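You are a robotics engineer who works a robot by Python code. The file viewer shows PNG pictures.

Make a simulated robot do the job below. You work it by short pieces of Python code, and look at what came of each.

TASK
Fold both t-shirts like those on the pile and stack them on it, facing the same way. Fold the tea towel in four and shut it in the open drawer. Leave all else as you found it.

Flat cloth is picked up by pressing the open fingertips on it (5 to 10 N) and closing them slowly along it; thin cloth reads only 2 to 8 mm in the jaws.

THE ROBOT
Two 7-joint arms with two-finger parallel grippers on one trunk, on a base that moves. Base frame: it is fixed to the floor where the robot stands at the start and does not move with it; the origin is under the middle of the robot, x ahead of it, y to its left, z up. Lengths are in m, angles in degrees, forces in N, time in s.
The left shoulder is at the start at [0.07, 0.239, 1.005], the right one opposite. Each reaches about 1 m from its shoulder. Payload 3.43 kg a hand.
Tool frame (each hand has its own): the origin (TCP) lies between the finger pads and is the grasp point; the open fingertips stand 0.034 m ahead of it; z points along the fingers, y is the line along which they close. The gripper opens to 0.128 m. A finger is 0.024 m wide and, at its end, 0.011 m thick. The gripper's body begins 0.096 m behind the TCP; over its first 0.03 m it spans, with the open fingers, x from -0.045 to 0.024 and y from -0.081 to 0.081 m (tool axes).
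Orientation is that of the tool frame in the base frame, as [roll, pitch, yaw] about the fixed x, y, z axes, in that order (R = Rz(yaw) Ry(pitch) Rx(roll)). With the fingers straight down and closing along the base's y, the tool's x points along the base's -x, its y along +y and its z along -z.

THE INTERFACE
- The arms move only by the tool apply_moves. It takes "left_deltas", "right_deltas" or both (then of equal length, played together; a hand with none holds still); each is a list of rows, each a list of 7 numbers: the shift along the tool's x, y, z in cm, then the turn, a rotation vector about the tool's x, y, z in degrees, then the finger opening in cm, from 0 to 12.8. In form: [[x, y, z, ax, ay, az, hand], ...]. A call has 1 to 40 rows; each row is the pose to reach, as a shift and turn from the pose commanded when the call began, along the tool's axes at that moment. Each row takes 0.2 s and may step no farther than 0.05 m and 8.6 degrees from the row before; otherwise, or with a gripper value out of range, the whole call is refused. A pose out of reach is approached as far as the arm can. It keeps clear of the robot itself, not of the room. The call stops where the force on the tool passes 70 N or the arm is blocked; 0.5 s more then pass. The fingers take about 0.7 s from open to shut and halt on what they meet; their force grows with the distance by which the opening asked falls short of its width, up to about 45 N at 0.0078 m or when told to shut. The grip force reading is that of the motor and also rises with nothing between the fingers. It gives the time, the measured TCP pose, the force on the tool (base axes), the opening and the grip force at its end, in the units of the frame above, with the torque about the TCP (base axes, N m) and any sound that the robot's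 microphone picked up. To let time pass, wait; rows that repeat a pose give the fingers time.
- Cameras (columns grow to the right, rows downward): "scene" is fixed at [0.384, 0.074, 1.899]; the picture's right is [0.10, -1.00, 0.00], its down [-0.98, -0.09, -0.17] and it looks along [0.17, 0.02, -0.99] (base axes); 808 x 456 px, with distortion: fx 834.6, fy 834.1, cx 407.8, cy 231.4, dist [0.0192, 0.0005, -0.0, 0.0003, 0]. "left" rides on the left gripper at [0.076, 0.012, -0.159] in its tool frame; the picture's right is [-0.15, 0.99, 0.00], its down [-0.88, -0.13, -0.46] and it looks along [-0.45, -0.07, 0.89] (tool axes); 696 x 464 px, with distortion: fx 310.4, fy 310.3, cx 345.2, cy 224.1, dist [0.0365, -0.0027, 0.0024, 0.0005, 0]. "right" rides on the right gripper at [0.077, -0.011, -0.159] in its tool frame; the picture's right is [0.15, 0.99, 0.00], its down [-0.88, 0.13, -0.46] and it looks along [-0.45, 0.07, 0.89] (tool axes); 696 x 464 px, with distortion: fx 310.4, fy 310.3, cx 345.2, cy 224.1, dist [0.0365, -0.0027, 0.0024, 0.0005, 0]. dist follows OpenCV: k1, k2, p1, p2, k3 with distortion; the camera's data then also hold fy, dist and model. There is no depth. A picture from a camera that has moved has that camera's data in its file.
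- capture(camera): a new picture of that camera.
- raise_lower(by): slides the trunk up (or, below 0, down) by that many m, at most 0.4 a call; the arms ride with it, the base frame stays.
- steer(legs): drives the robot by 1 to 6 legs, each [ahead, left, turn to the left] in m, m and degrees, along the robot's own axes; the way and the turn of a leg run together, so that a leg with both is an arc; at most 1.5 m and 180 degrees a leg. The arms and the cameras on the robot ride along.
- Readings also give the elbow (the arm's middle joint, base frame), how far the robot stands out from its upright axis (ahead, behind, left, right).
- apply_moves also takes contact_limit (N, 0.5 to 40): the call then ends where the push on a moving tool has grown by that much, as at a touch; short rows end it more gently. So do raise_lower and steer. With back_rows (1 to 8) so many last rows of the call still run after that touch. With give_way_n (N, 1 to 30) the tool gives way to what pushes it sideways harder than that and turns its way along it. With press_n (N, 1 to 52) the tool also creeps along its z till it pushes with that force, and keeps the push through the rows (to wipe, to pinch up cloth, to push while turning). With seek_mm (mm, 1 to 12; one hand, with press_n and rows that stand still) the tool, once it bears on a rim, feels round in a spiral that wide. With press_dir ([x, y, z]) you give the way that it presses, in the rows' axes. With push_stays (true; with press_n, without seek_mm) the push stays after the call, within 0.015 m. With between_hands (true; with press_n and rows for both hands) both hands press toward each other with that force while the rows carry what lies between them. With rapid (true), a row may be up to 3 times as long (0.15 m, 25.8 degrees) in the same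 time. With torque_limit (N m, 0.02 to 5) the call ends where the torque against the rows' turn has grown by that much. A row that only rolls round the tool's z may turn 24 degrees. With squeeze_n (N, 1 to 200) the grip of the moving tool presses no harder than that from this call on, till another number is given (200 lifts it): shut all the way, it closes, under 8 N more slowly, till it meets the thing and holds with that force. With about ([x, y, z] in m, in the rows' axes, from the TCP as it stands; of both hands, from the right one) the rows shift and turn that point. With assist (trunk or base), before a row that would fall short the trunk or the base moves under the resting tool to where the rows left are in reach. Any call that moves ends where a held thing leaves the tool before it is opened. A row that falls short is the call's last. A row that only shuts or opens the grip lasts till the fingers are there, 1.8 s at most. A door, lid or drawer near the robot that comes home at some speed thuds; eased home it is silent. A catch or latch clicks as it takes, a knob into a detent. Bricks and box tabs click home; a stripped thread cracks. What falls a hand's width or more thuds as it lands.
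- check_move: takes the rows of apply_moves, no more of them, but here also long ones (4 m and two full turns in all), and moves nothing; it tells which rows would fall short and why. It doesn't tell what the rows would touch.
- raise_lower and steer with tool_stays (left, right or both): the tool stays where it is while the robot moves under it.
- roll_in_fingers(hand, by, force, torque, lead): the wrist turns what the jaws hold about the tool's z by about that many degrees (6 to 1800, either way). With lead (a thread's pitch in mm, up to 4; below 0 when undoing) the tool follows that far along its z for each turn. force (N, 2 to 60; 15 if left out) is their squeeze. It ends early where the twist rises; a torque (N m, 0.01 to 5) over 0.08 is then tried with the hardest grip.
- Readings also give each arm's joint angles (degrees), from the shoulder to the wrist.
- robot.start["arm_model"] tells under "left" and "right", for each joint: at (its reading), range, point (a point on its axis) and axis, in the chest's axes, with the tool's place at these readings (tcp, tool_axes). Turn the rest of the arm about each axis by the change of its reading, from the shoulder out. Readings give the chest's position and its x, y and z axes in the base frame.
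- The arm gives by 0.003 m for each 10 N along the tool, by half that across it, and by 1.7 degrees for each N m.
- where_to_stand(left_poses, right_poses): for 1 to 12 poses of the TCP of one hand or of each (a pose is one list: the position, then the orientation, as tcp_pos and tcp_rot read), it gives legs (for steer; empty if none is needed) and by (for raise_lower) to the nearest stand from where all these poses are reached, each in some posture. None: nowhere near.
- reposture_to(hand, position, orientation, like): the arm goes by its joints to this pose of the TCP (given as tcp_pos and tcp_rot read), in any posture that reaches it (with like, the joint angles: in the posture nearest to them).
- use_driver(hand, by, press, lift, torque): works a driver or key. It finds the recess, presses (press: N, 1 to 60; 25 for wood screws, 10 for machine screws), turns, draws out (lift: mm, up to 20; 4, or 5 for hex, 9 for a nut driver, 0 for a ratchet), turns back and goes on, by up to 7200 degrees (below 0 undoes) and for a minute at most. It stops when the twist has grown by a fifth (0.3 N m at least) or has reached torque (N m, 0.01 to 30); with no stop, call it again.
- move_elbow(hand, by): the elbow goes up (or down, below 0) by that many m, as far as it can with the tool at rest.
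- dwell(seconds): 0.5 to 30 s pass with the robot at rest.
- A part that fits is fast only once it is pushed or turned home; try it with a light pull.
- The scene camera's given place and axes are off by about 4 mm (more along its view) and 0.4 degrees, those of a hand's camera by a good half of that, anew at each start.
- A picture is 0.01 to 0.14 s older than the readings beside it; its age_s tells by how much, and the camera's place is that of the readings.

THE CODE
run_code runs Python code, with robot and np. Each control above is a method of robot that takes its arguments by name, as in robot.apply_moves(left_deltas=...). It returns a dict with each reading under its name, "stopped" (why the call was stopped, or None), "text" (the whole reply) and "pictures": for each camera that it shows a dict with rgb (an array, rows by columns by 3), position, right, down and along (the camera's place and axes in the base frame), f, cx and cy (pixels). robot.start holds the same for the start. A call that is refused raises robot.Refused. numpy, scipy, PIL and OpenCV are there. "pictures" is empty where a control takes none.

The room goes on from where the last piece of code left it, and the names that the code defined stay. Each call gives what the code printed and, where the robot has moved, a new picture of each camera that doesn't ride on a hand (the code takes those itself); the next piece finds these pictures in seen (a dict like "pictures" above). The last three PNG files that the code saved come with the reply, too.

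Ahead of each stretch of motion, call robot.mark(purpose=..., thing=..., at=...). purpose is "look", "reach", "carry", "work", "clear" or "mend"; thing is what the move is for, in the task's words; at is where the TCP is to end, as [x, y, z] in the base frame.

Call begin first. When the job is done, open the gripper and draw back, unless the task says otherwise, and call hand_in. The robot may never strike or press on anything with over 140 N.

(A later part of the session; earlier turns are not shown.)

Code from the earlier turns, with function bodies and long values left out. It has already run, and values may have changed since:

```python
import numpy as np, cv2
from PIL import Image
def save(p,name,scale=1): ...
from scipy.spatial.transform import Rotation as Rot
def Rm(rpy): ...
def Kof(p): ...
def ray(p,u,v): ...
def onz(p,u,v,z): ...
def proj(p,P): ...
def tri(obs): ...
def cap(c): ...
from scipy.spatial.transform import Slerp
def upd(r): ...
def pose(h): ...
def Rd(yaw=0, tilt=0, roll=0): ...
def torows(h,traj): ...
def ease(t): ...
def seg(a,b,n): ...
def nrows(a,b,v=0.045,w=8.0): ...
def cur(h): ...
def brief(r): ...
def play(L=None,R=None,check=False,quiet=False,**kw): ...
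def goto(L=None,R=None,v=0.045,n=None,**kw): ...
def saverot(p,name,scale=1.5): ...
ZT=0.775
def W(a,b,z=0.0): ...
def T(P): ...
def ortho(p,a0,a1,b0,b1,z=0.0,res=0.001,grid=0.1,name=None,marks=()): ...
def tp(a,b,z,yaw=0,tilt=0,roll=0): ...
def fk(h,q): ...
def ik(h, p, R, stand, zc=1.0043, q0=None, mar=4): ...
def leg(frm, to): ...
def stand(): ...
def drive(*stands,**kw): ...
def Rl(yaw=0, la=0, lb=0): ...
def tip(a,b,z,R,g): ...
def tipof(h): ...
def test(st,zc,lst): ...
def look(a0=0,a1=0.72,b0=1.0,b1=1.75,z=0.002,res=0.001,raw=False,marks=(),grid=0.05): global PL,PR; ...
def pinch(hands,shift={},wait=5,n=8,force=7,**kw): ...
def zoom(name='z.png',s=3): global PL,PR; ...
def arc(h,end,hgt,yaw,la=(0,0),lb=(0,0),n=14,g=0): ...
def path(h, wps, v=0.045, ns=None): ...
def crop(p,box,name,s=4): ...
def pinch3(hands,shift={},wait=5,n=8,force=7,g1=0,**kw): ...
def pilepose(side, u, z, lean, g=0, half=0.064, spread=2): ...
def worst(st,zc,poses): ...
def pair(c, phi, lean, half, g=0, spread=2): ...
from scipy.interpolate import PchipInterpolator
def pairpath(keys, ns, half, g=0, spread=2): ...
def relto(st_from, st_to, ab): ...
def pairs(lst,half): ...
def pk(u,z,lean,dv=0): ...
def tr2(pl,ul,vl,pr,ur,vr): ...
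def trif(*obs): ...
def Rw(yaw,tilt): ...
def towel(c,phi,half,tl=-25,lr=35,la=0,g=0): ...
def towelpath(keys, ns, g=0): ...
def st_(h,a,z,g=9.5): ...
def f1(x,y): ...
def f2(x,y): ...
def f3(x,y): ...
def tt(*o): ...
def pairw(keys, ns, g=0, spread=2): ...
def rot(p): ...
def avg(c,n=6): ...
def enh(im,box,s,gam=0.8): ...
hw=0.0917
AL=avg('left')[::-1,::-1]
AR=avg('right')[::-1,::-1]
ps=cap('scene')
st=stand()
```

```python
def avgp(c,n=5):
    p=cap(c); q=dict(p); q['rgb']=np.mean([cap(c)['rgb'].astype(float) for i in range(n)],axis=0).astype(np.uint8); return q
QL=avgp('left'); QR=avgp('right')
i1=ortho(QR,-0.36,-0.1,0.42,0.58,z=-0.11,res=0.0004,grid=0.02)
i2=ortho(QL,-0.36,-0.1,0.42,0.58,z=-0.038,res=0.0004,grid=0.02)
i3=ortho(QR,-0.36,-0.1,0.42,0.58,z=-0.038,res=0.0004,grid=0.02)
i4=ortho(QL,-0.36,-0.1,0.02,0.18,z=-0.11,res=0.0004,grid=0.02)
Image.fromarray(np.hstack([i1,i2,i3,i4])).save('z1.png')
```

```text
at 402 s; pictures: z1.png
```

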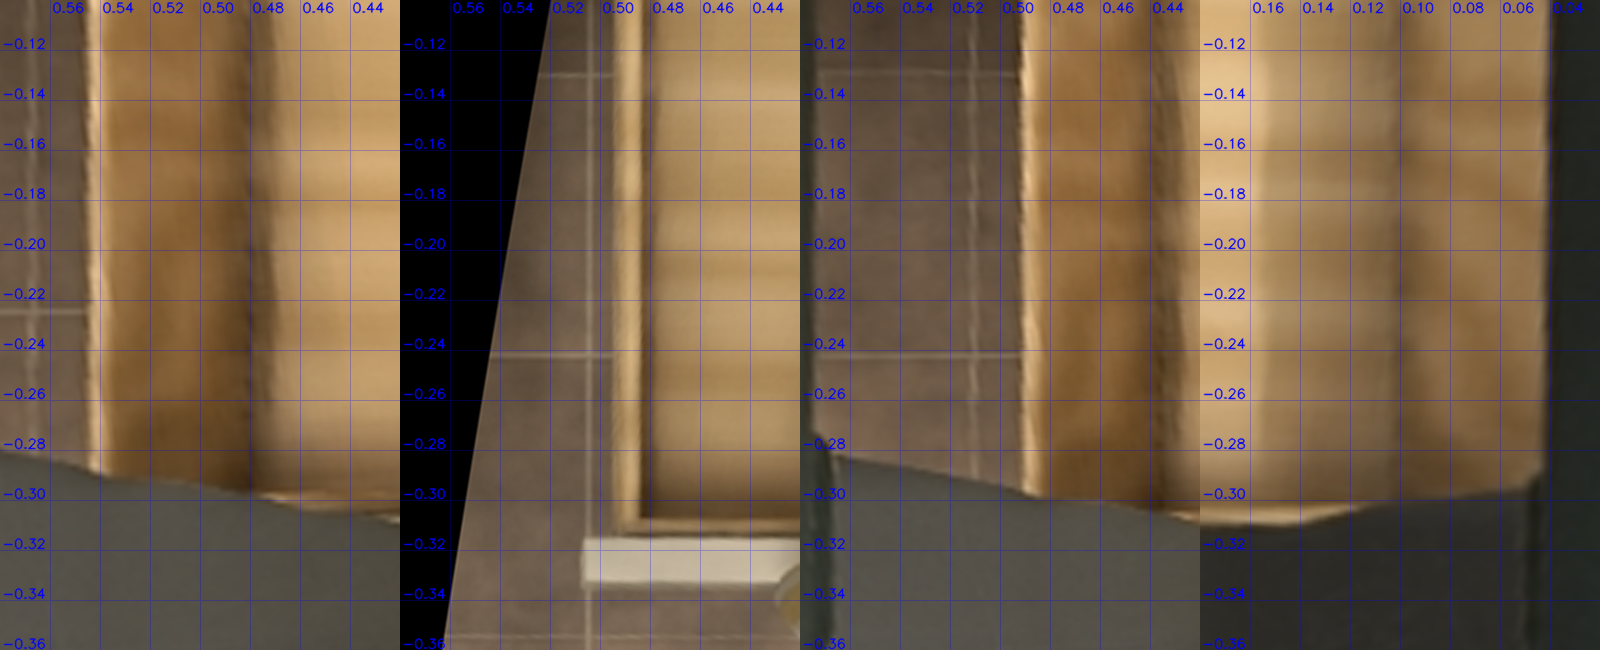

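```python
bd=0.298
keys=[[-0.361,0.3367,0.215,-0.65,0,hw],[-0.387,0.31,0.165,0,0,hw],[-0.385,bd,0.098,0,0,hw],[-0.31,bd,0.065,0,-5,hw],[-0.245,bd,0.0,0,-8,hw],[-0.195,bd,-0.065,0,-8,hw],[-0.155,bd,-0.087,0,-6,hw],[-0.122,bd,-0.094,0,-4,hw]]
L,R=pairw(keys,[3,4,4,4,4,3,3])
c=play(L,R,check=True)
if 'every row' in c['text']:
    robot.mark(purpose='carry',thing='tea towel: lay it in the drawer',at=list(L[-1][0]))
    play(L,R)
    look(-0.36,0.02,0.05,0.53,z=-0.105,res=0.0007,raw=True)
```

```text
every row is in reach
stopped: None t 408.3 base [0.0136, -0.0637, 15.9] trunk [-0.77, 0.17]
  left [0.6433, 0.1726, 0.7144] [-176.1, 2.0, 106.5] F [-0.8, -0.5, -0.3] w 0.0061 gf 10.2 j [60.8, 8.5, -89.0, 51.5, 72.9, -70.8, -44.1] el [0.368, 0.318, 1.081]
  right [0.6949, -0.0048, 0.7142] [176.0, 2.1, -73.7] F [-1.1, -0.7, -0.6] w 0.008 gf 13.7 j [63.5, 16.3, -95.3, 56.5, 79.0, -67.0, -47.7] el [0.532, -0.258, 1.099]
at 408 s; pictures: scene, o.png, raw.png
```

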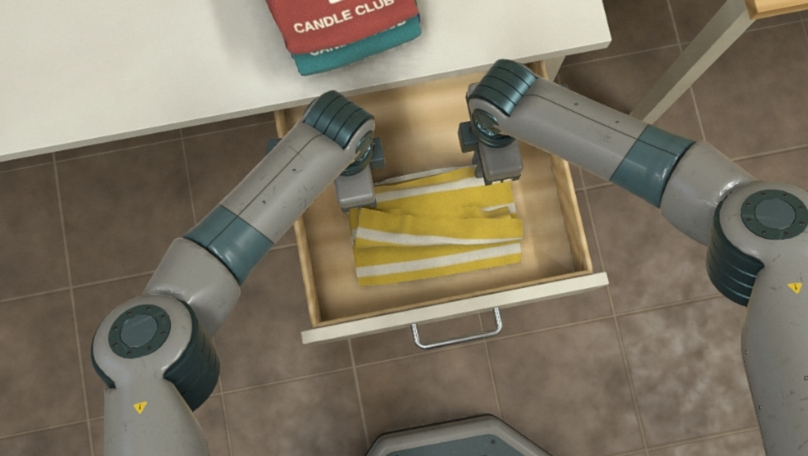

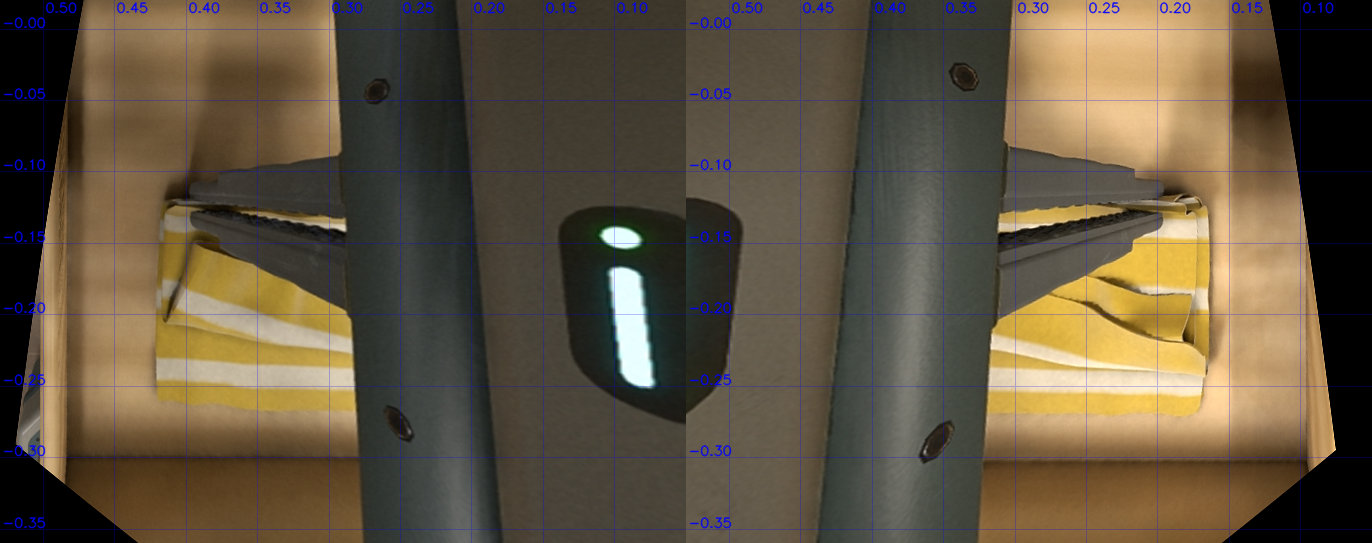

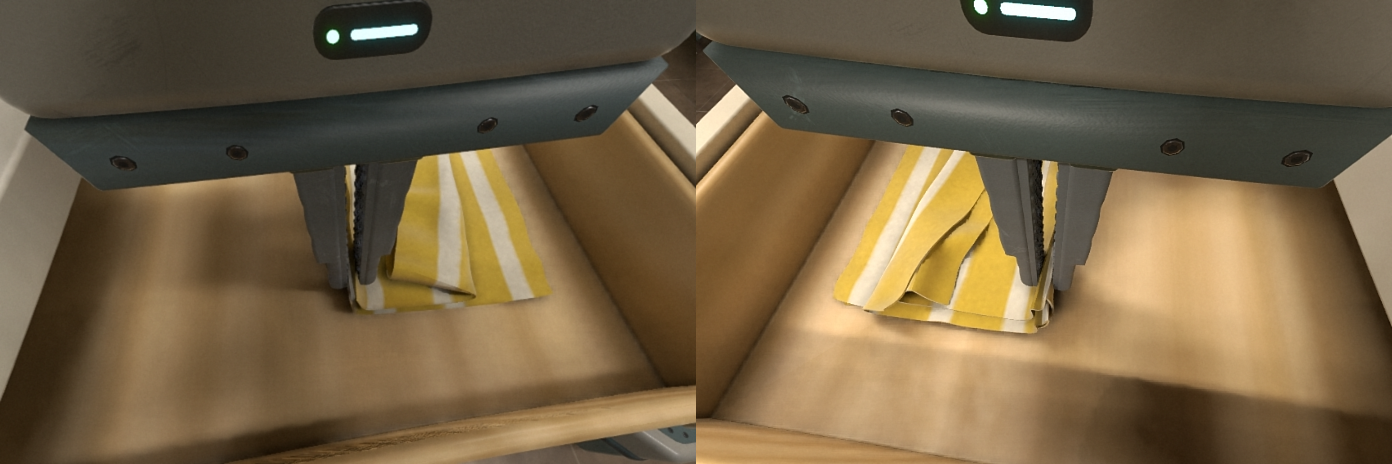

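```python
keys=[[-0.122,bd,-0.094,0,-4,hw],[-0.15,bd,-0.03,0,-6,hw],[-0.215,bd,0.055,0,-10,hw],[-0.268,bd,0.062,0,-15,hw]]
L,R=pairw(keys,[3,4,4])
c=play(L,R,check=True)
if 'every row' in c['text']:
    robot.mark(purpose='mend',thing='tea towel: hang it to open the flopped half',at=list(L[-1][0]))
    play(L,R)
    look(-0.42,-0.1,0.05,0.53,z=-0.09,res=0.0007,raw=True)
    AL=avg('left')[::-1,::-1]; AR=avg('right')[::-1,::-1]
    Image.fromarray(np.hstack([enh(AL,(265,230,405,390),5,1),enh(AR,(295,230,435,390),5,1)])).save('z1.png')
```

```text
every row is in reach
stopped: None t 411.1 base [0.0136, -0.0637, 15.9] trunk [-0.77, 0.17]
  left [0.5083, 0.1332, 0.8697] [-164.9, 2.0, 106.9] F [-0.8, -1.2, 0.3] w 0.0046 gf 45.0 j [67.7, 22.3, -86.9, 93.4, 83.8, -88.6, -18.6] el [0.345, 0.416, 1.136]
  right [0.5618, -0.0441, 0.8703] [164.9, 1.8, -73.6] F [-0.2, 0.2, -0.1] w 0.0078 gf 13.0 j [73.0, 30.6, -94.4, 96.7, 88.1, -83.4, -24.9] el [0.552, -0.358, 1.175]
at 412 s; pictures: scene, o.png, raw.png, z1.png
```

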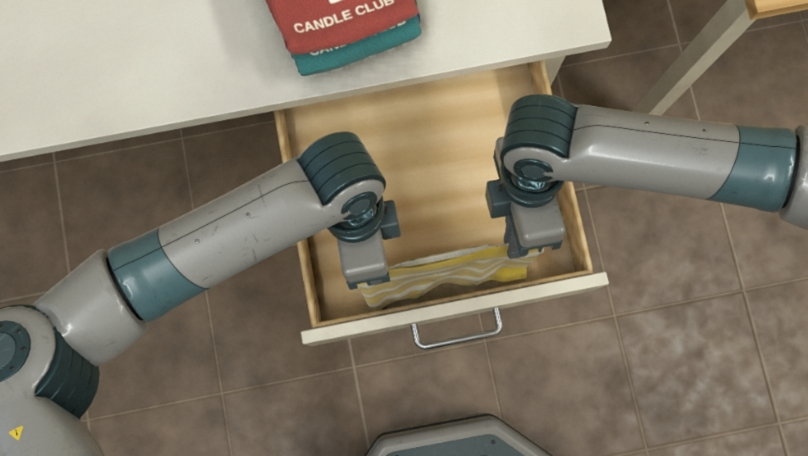

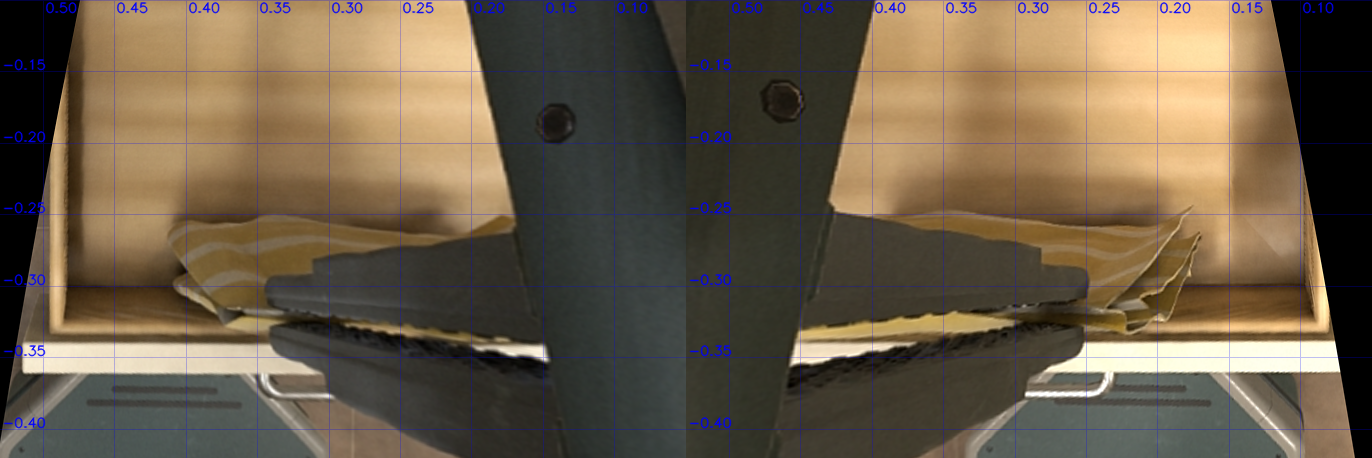

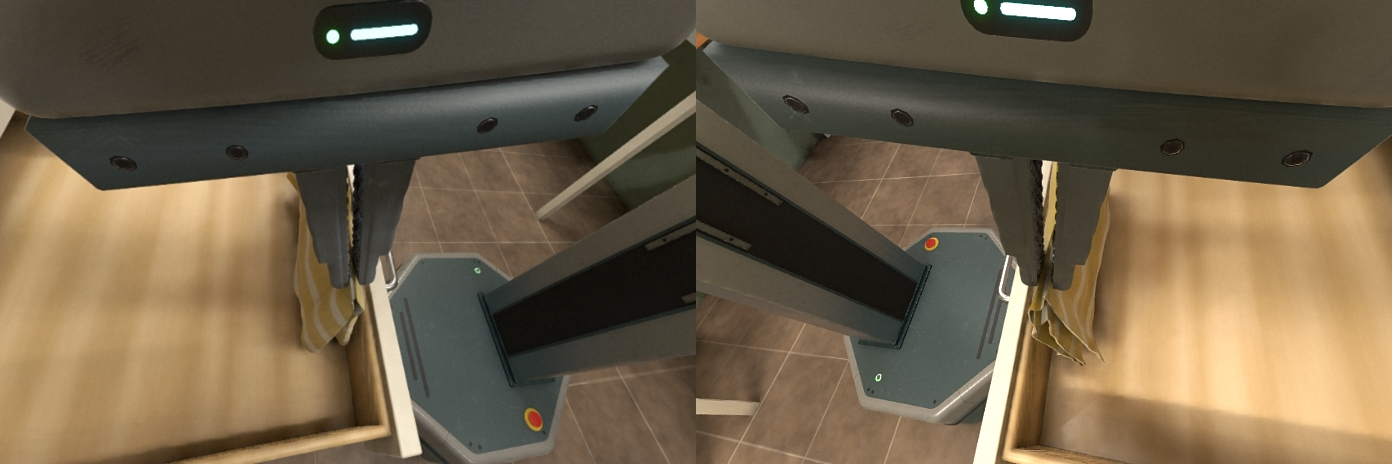

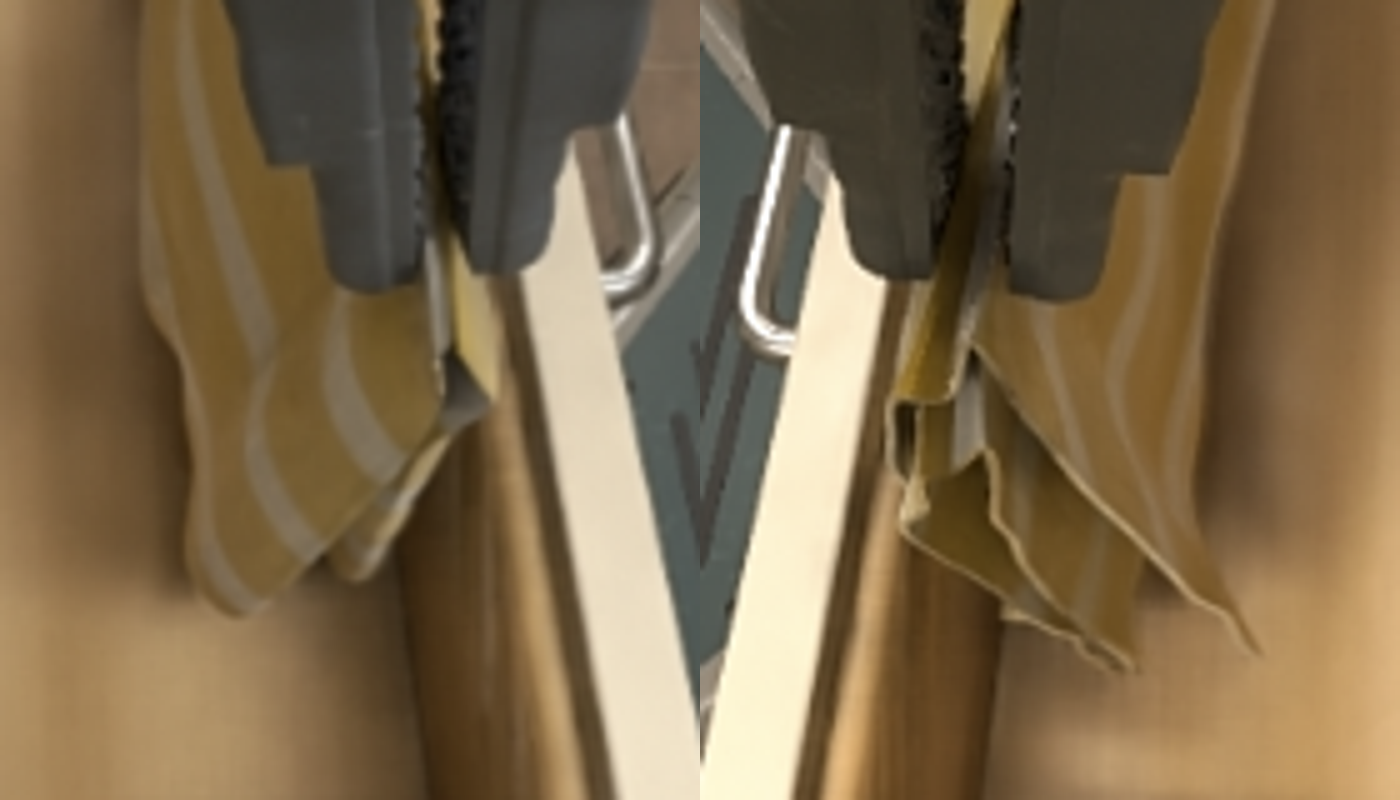

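```python
keys=[[-0.268,bd,0.062,0,-15,hw],[-0.253,bd,0.041,0,-16,hw],[-0.195,bd,0.025,0,-16,hw],[-0.147,bd,-0.016,0,-12,hw],[-0.115,bd,-0.06,0,-5,hw],[-0.102,bd,-0.094,0,0,hw]]
L,R=pairw(keys,[2,4,4,4,3])
c=play(L,R,check=True)
if 'every row' in c['text']:
    robot.mark(purpose='carry',thing='tea towel: lay it flat in the drawer',at=list(L[-1][0]))
    play(L,R)
    look(-0.36,0.02,0.05,0.53,z=-0.105,res=0.0007,raw=True)
    Image.fromarray(cap('scene')['rgb'][100:340,290:610]).resize((1280,960),Image.LANCZOS).save('z3.png')
```

```text
every row is in reach
stopped: None t 418.3 base [0.0136, -0.0637, 15.9] trunk [-0.77, 0.17]
  left [0.659, 0.1789, 0.7153] [-179.9, 1.9, 106.3] F [-0.3, -0.4, 0.0] w 0.0046 gf 45.0 j [61.2, 8.6, -89.7, 51.4, 70.6, -68.0, -43.4] el [0.369, 0.319, 1.083]
  right [0.7112, 0.001, 0.7151] [180.0, 2.1, -73.3] F [-0.4, 0.1, 0.1] w 0.0078 gf 12.9 j [64.2, 16.0, -96.7, 56.3, 77.2, -63.6, -46.6] el [0.533, -0.256, 1.103]
at 418 s; pictures: scene, o.png, raw.png, z3.png
```

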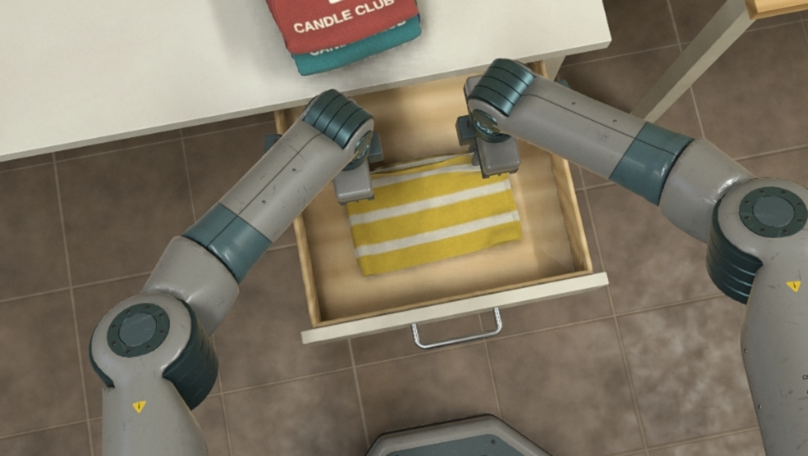

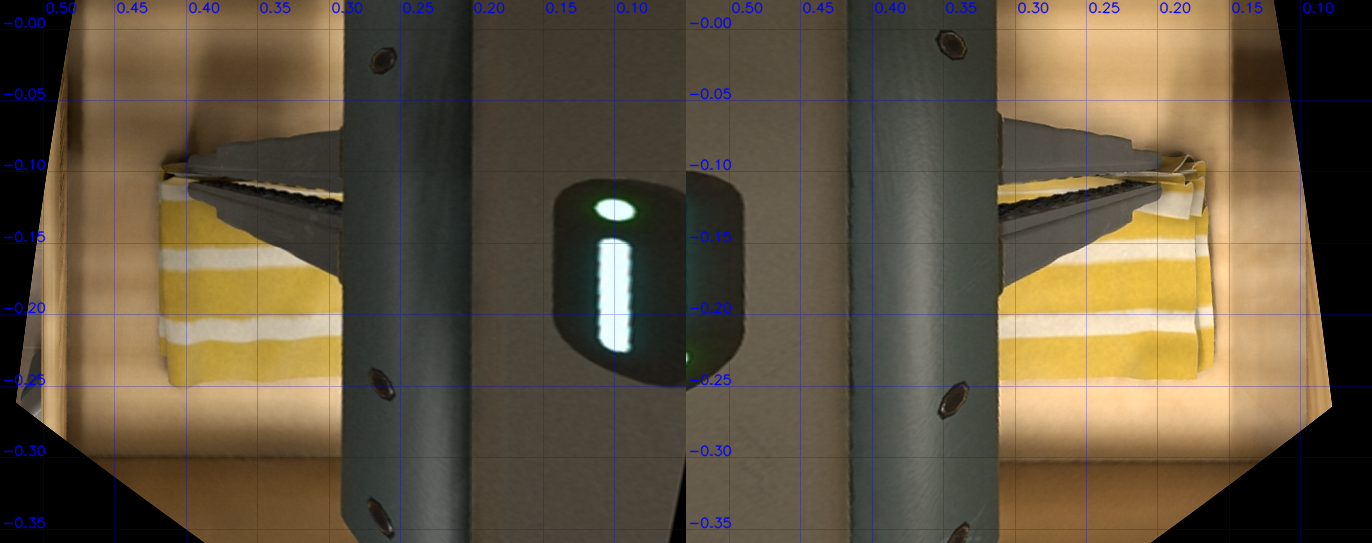

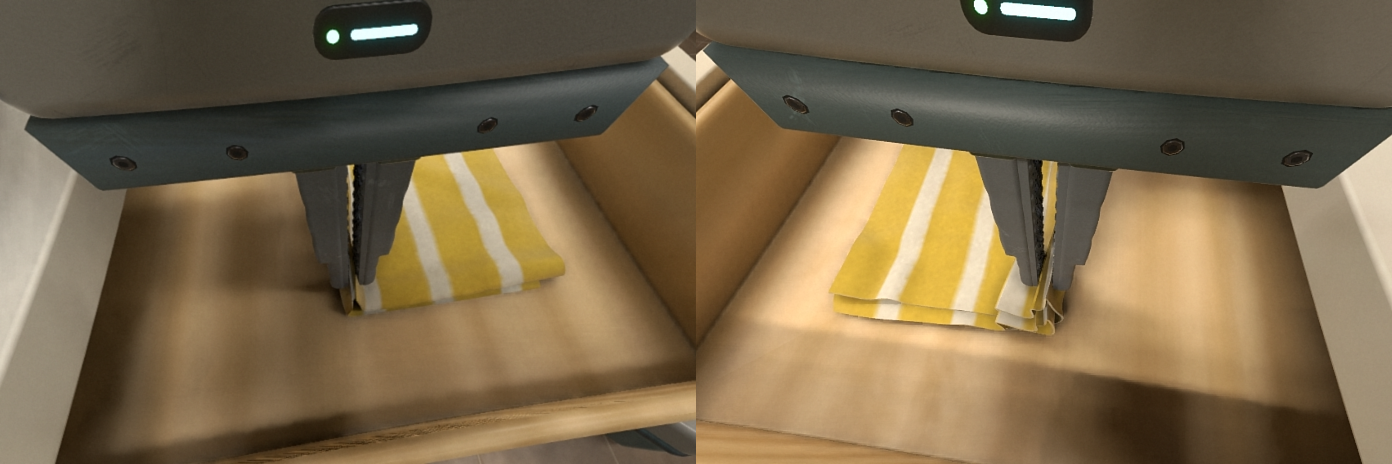

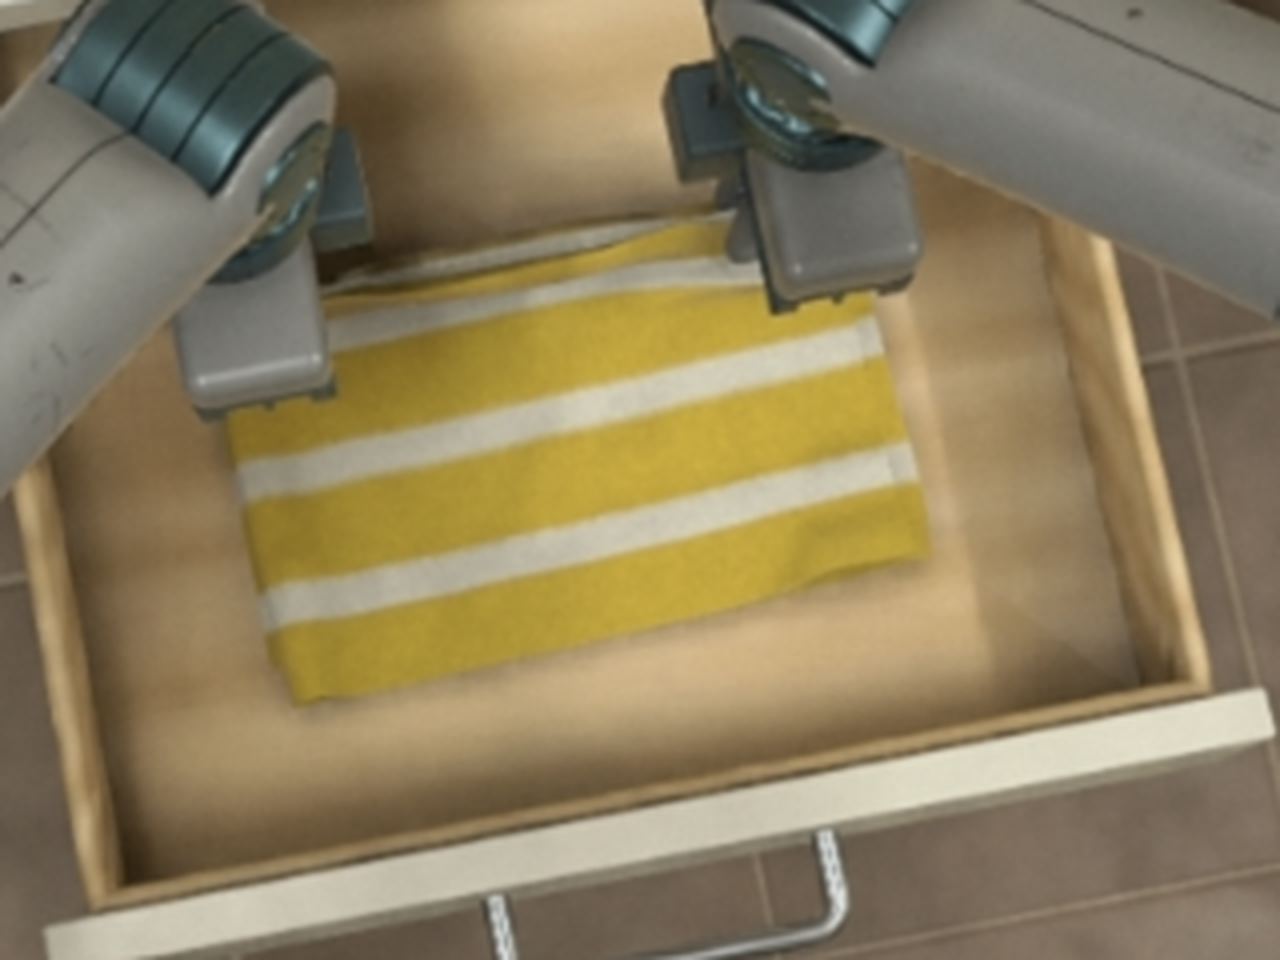

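```python
a0=-0.102
l1,r1=pairs([([a0,bd,-0.096,0,0],1.4),([a0+0.002,bd,-0.097,0,0],2.4),([a0+0.004,bd,-0.097,0,1],2.4),([a0+0.016,bd,-0.097,0,3],2.4),([a0+0.029,bd,-0.097,0,5],2.4),([a0+0.042,bd,-0.096,0,7],2.4),([a0+0.042,bd,-0.08,0,8],2.4),([a0+0.032,bd,-0.05,0,9],2.4)],hw)
keys=[[a0+0.032,bd,-0.05,0,9,hw],[-0.12,bd,0.02,0,8,0.11],[-0.20,bd,0.06,0,3,0.14]]
L,R=pairw(keys,[3,3],g=2.4)
c=play(l1+L,r1+R,check=True)
if 'every row' in c['text']:
    robot.mark(purpose='clear',thing='tea towel in the drawer: let go and lift out',at=list(L[-1][0]))
    play(l1+L,r1+R)
    look(-0.36,0.02,0.05,0.53,z=-0.105,res=0.0007,raw=True)
    Image.fromarray(cap('scene')['rgb'][100:340,290:610]).resize((1280,960),Image.LANCZOS).save('z3.png')
```

```text
every row is in reach
stopped: None t 421.9 base [0.0136, -0.0637, 15.9] trunk [-0.77, 0.17]
  left [0.5488, 0.196, 0.8688] [176.8, 2.1, 106.9] F [0.1, -0.2, 0.0] w 0.0237 gf 0.2 j [70.3, 29.3, -90.7, 100.5, 68.3, -80.1, -16.0] el [0.32, 0.46, 1.158]
  right [0.6299, -0.0742, 0.8687] [-176.9, 2.2, -73.7] F [-0.6, -0.6, 0.1] w 0.0237 gf 0.1 j [75.8, 37.4, -98.5, 102.1, 72.6, -72.6, -22.4] el [0.545, -0.406, 1.197]
at 422 s; pictures: scene, o.png, raw.png, z3.png
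```

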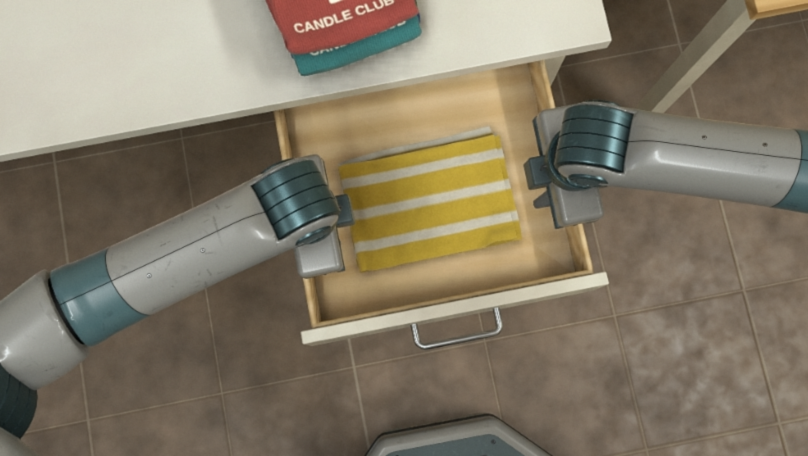

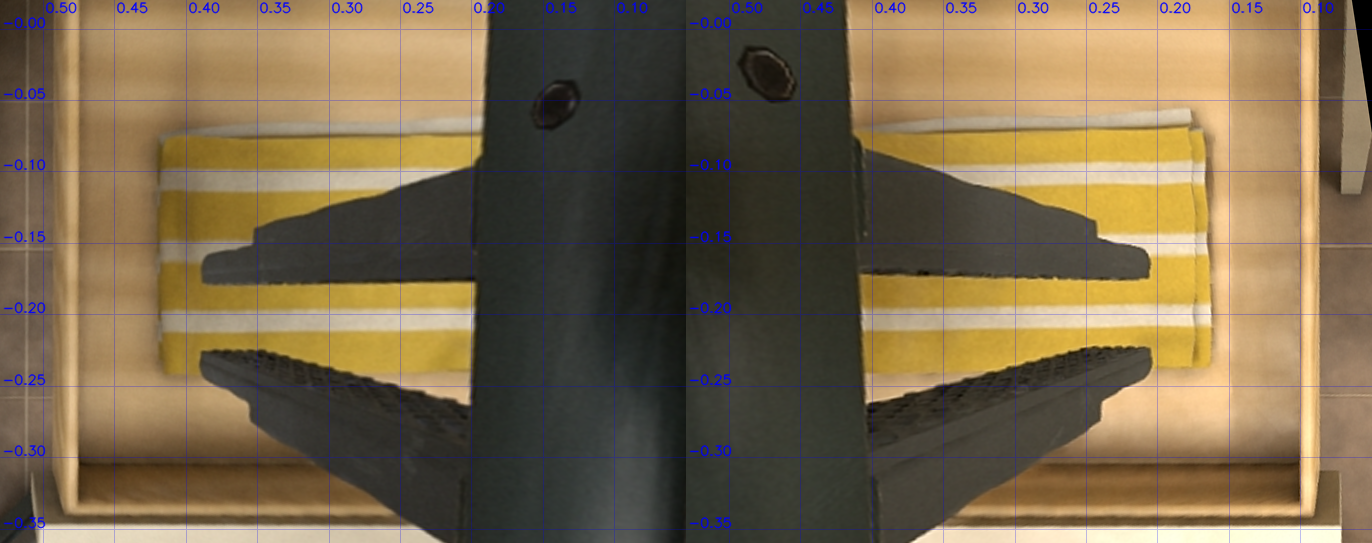

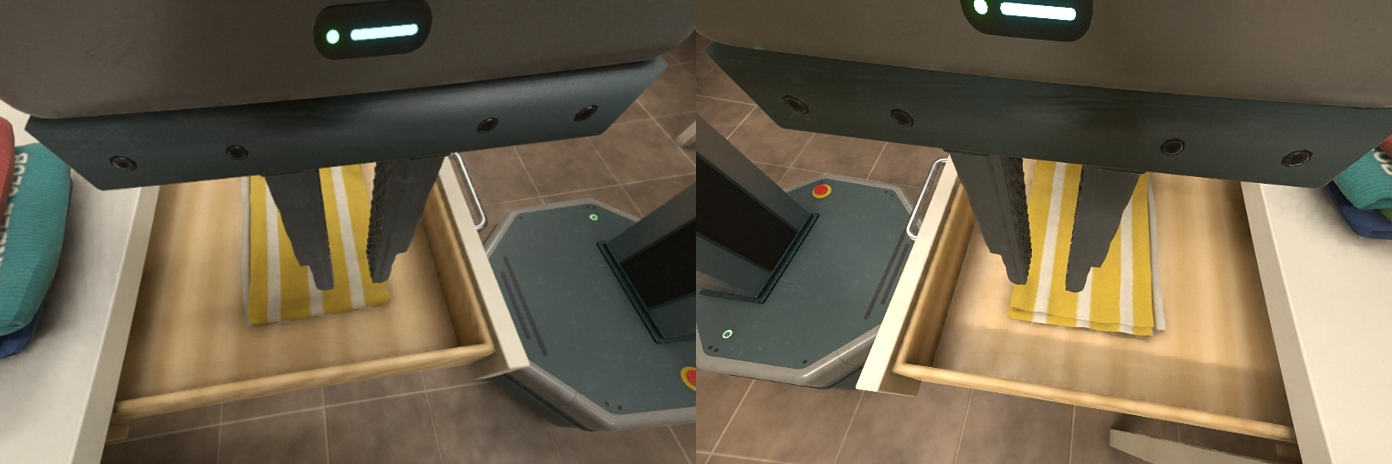

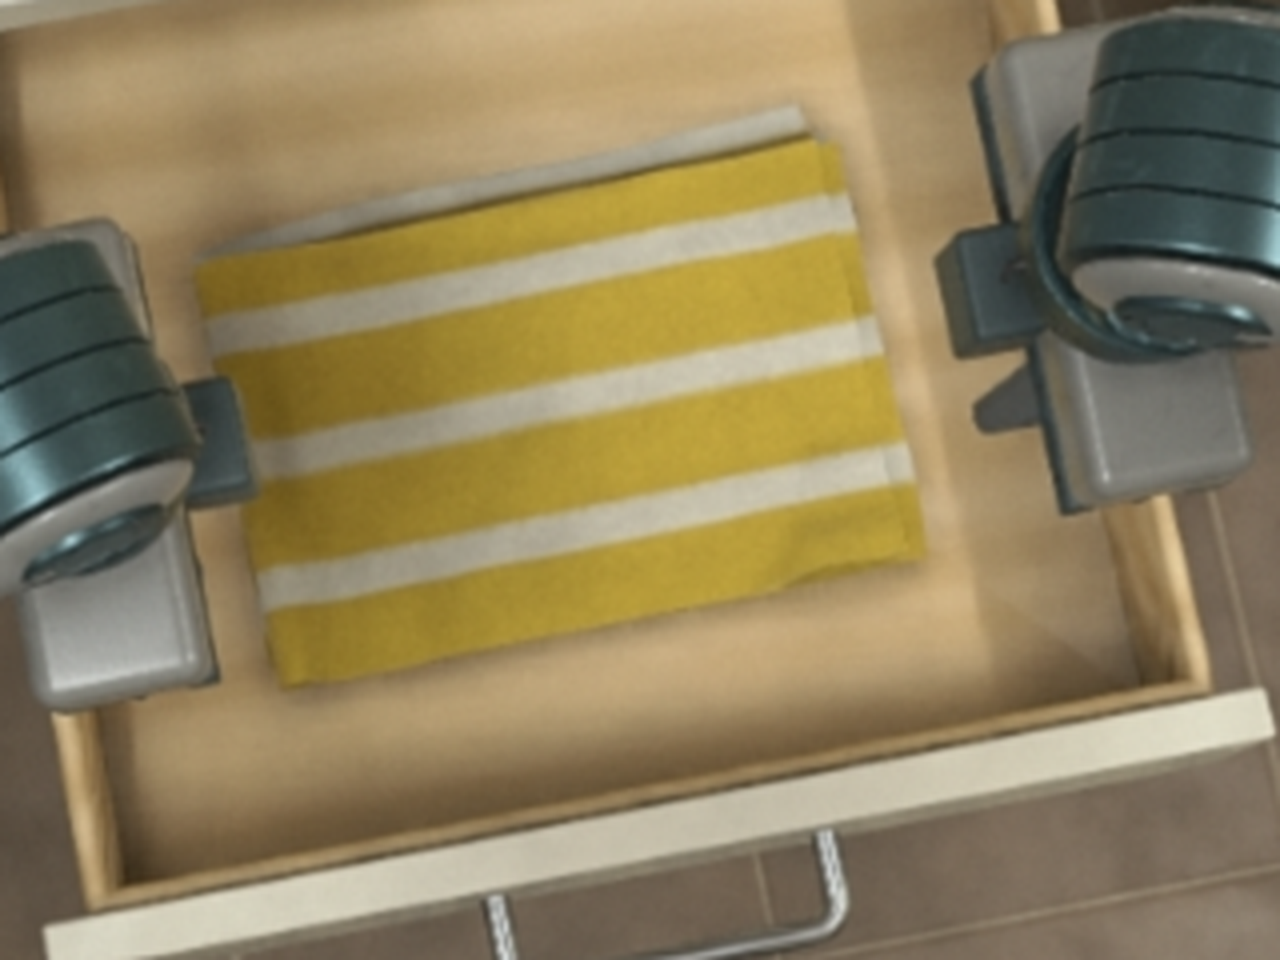

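```python
QL=avgp('left'); QR=avgp('right'); QS=avgp('scene')
ims=[]
for z in (-0.06,-0.075,-0.09):
    row=[ortho(q,-0.40,-0.30,0.19,0.39,z=z,res=0.0004,grid=0.02) for q in (QL,QR,QS)]
    ims.append(np.hstack(row))
Image.fromarray(np.vstack(ims)).save('z1.png')
print(T(QL['position']),T(QR['position']))
```

```text
[-0.2007  0.5209  0.2501] [-0.2002  0.0744  0.2504]
at 422 s; pictures: z1.png
```

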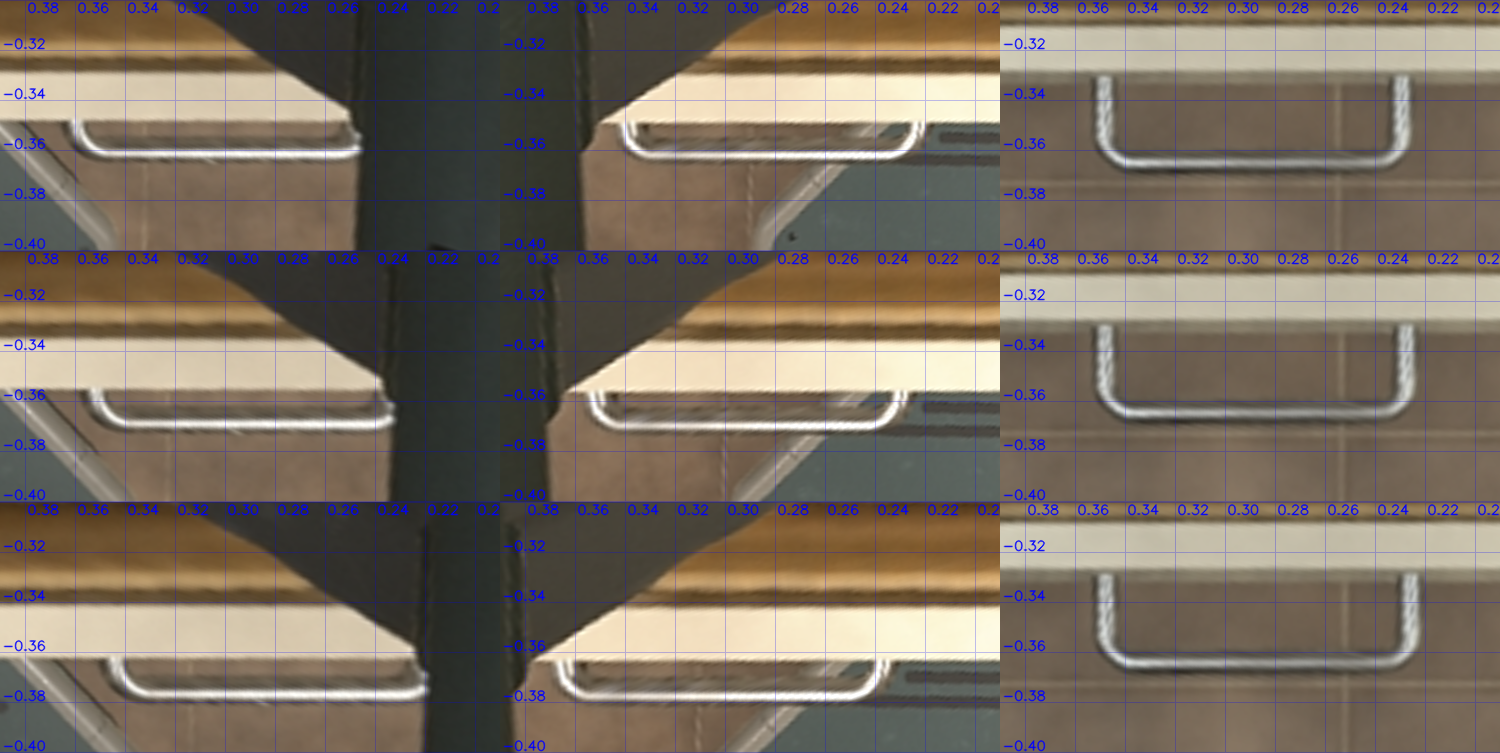

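```python
def smooth(h,wps,ns):
    # smooth path through (p,R,g) waypoints
    pts=[cur(h)]+wps; t=np.r_[0,np.cumsum(ns)]
    f=PchipInterpolator(t,np.array([list(p[0])+[p[2]] for p in pts]),axis=0)
    sl=Slerp(t,Rot.from_matrix([p[1] for p in pts]))
    return [(f(i)[:3],sl(i).as_matrix(),float(max(0,f(i)[3]))) for i in range(1,t[-1]+1)]
Rr=smooth('right',[tip(-0.34,0.21,0.045,Rw(55,20),1.0),tip(-0.41,0.275,-0.02,Rw(15,48),0),tip(-0.392,0.291,-0.073,Rw(0,62),0)],[6,7,4])
Ll=smooth('left',[tip(-0.40,0.60,0.12,Rw(-75,10),6.0)],[17])
push=[tip(a,0.291,-0.073,Rw(0,62),0) for a in np.linspace(-0.36,0.02,14)]
c=play(Ll+[Ll[-1]]*14,Rr+push,check=True)
if 'every row' in c['text']:
    robot.mark(purpose='reach',thing='handle of the drawer',at=list(Rr[-1][0]))
    play(Ll,Rr)
    print(tipof('right'))
    PR=cap('right'); PL=cap('left')
    Image.fromarray(np.hstack([PL['rgb'][::-1,::-1],PR['rgb'][::-1,::-1]])).save('raw.png')
```

```text
every row is in reach
stopped: None t 426.9 base [0.0136, -0.0637, 15.9] trunk [-0.77, 0.17]
  left [0.3109, 0.3001, 0.9281] [-179.9, 10.1, 121.4] F [-0.1, -0.3, 0.1] w 0.0607 gf 0.1 j [65.2, 66.9, -87.8, 140.1, 67.8, -74.2, -0.2] el [0.087, 0.602, 1.207]
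  right [0.3804, -0.0102, 0.7173] [-179.4, 61.9, -162.4] F [-1.6, 0.1, 0.1] w 0.0 gf 34.7 j [12.0, 24.2, -91.7, 108.8, -50.8, -86.7, 94.4] el [0.266, -0.393, 0.894]
[-0.3927  0.2894 -0.0737]
at 427 s; pictures: scene, raw.png
```

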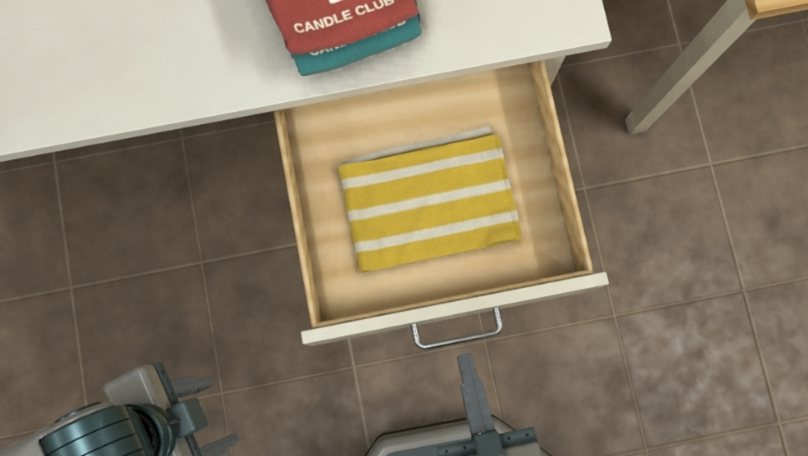

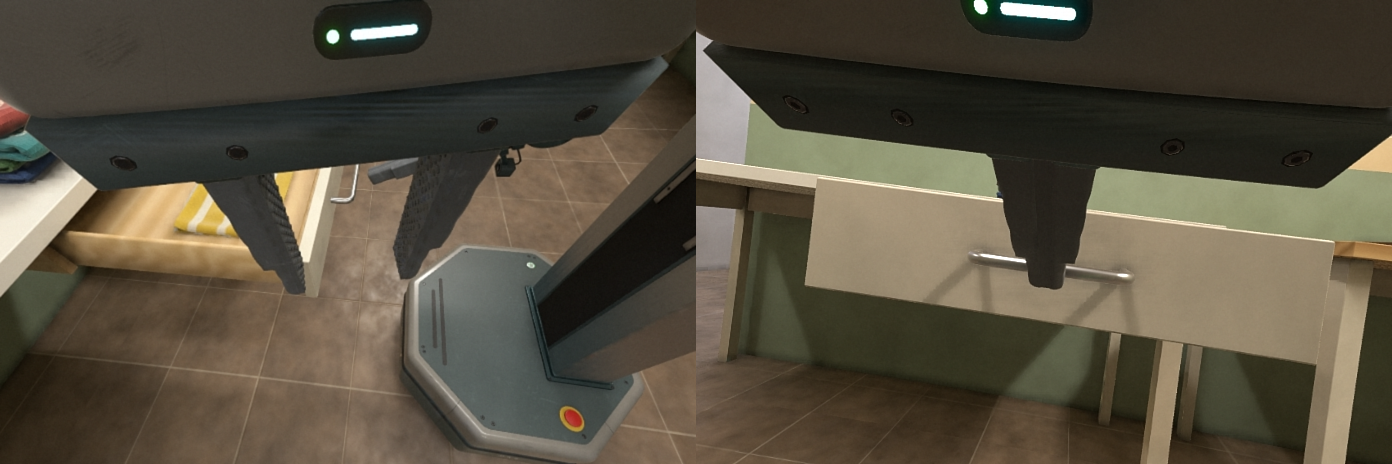

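```python
aa=[-0.384,-0.376,-0.368,-0.356,-0.34,-0.32,-0.298,-0.275,-0.252,-0.229,-0.206,-0.183,-0.161,-0.141,-0.123,-0.107,-0.094,-0.084,-0.077]
push=[tip(a,0.291,-0.073,Rw(0,62),0) for a in aa]
robot.mark(purpose='work',thing='push the drawer shut',at=list(tip(-0.02,0.291,-0.073,Rw(0,62),0)[0]))
r=play(None,push)
print(tipof('right'), r.get('sound'), [l for l in r['text'].split('\n') if 'ound' in l or 'hear' in l])
PR=cap('right'); PL=cap('left')
Image.fromarray(np.hstack([PL['rgb'][::-1,::-1],PR['rgb'][::-1,::-1]])).save('raw.png')
```

```text
stopped: None t 431.2 base [0.0136, -0.0637, 15.9] trunk [-0.77, 0.17]
  left [0.3107, 0.3, 0.9283] [180.0, 10.1, 121.4] F [0.2, -0.6, -0.5] w 0.0607 gf 0.0 j [65.2, 66.9, -87.8, 140.2, 67.8, -74.3, -0.1] el [0.087, 0.602, 1.207]
  right [0.678, 0.0799, 0.7183] [179.9, 61.8, -163.6] F [-10.5, -2.8, 2.7] w 0.0 gf 34.7 j [35.1, 15.8, -79.9, 78.4, -27.3, -60.3, 93.3] el [0.407, -0.29, 0.948]
[-0.0818  0.2908 -0.0728] None []
at 431 s; pictures: scene, raw.png
```

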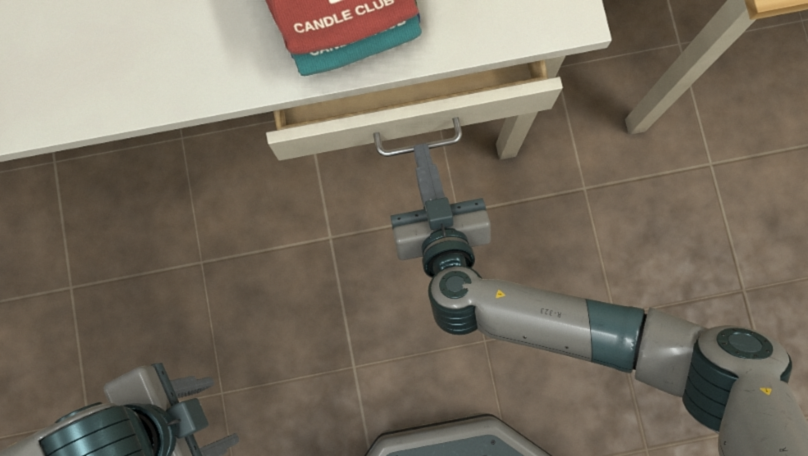

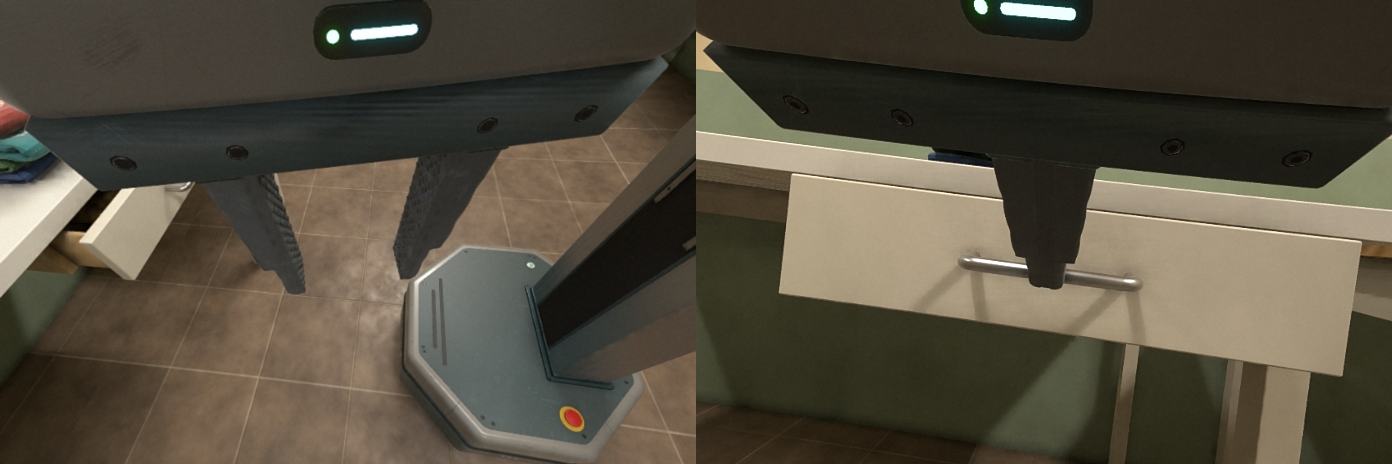

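```python
push=[tip(a,0.291,-0.073,Rw(0,62),0) for a in np.arange(-0.072,0.021,0.005)]
r=play(None,push,contact_limit=12)
print(tipof('right')); print(r['text'][:400])
PR=cap('right'); PL=cap('left')
Image.fromarray(np.hstack([PL['rgb'][::-1,::-1],PR['rgb'][::-1,::-1]])).save('raw.png')
```

```text
stopped: stopped in row 16 (right hand): the force on the tool changed by as much as was asked; the commanded pose now lies on the row's line, as far along as the tool got t 435.1 base [0.0141, -0.0635, 15.9] trunk [-0.77, 0.17]
  left [0.312, 0.3001, 0.928] [-179.9, 10.1, 121.4] F [-0.8, -0.5, 0.1] w 0.0607 gf 0.1 j [65.2, 66.8, -87.8, 140.1, 67.7, -74.2, -0.1] el [0.087, 0.602, 1.208]
  right [0.7471, 0.1004, 0.7184] [-179.9, 62.2, -163.4] F [-5.7, -1.7, 3.4] w 0.0 gf 34.4 j [39.6, 11.0, -77.7, 64.4, -25.8, -51.0, 93.5] el [0.427, -0.248, 0.965]
[-0.0096  0.2907 -0.0725]
time: 435.1
left_tcp_pos: [0.312, 0.3001, 0.928]
left_tcp_rot: [-179.9, 10.1, 121.4]
left_force: [-0.8, -0.5, 0.1]
left_ft_torque: [0.12, -0.13, 0.03]
left_gripper_width: 0.0607
left_grip_force: 0.1
left_joint angles: [65.2, 66.8, -87.8, 140.1, 67.7, -74.2, -0.1]
left_elbow: [0.087, 0.602, 1.208]
right_tcp_pos: [0.7471, 0.1004, 0.7184]
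right_tcp_rot: [-179.9, 62.2, -163.4]
right_force: [-5.7, -1.7
at 435 s; pictures: scene, raw.png
```

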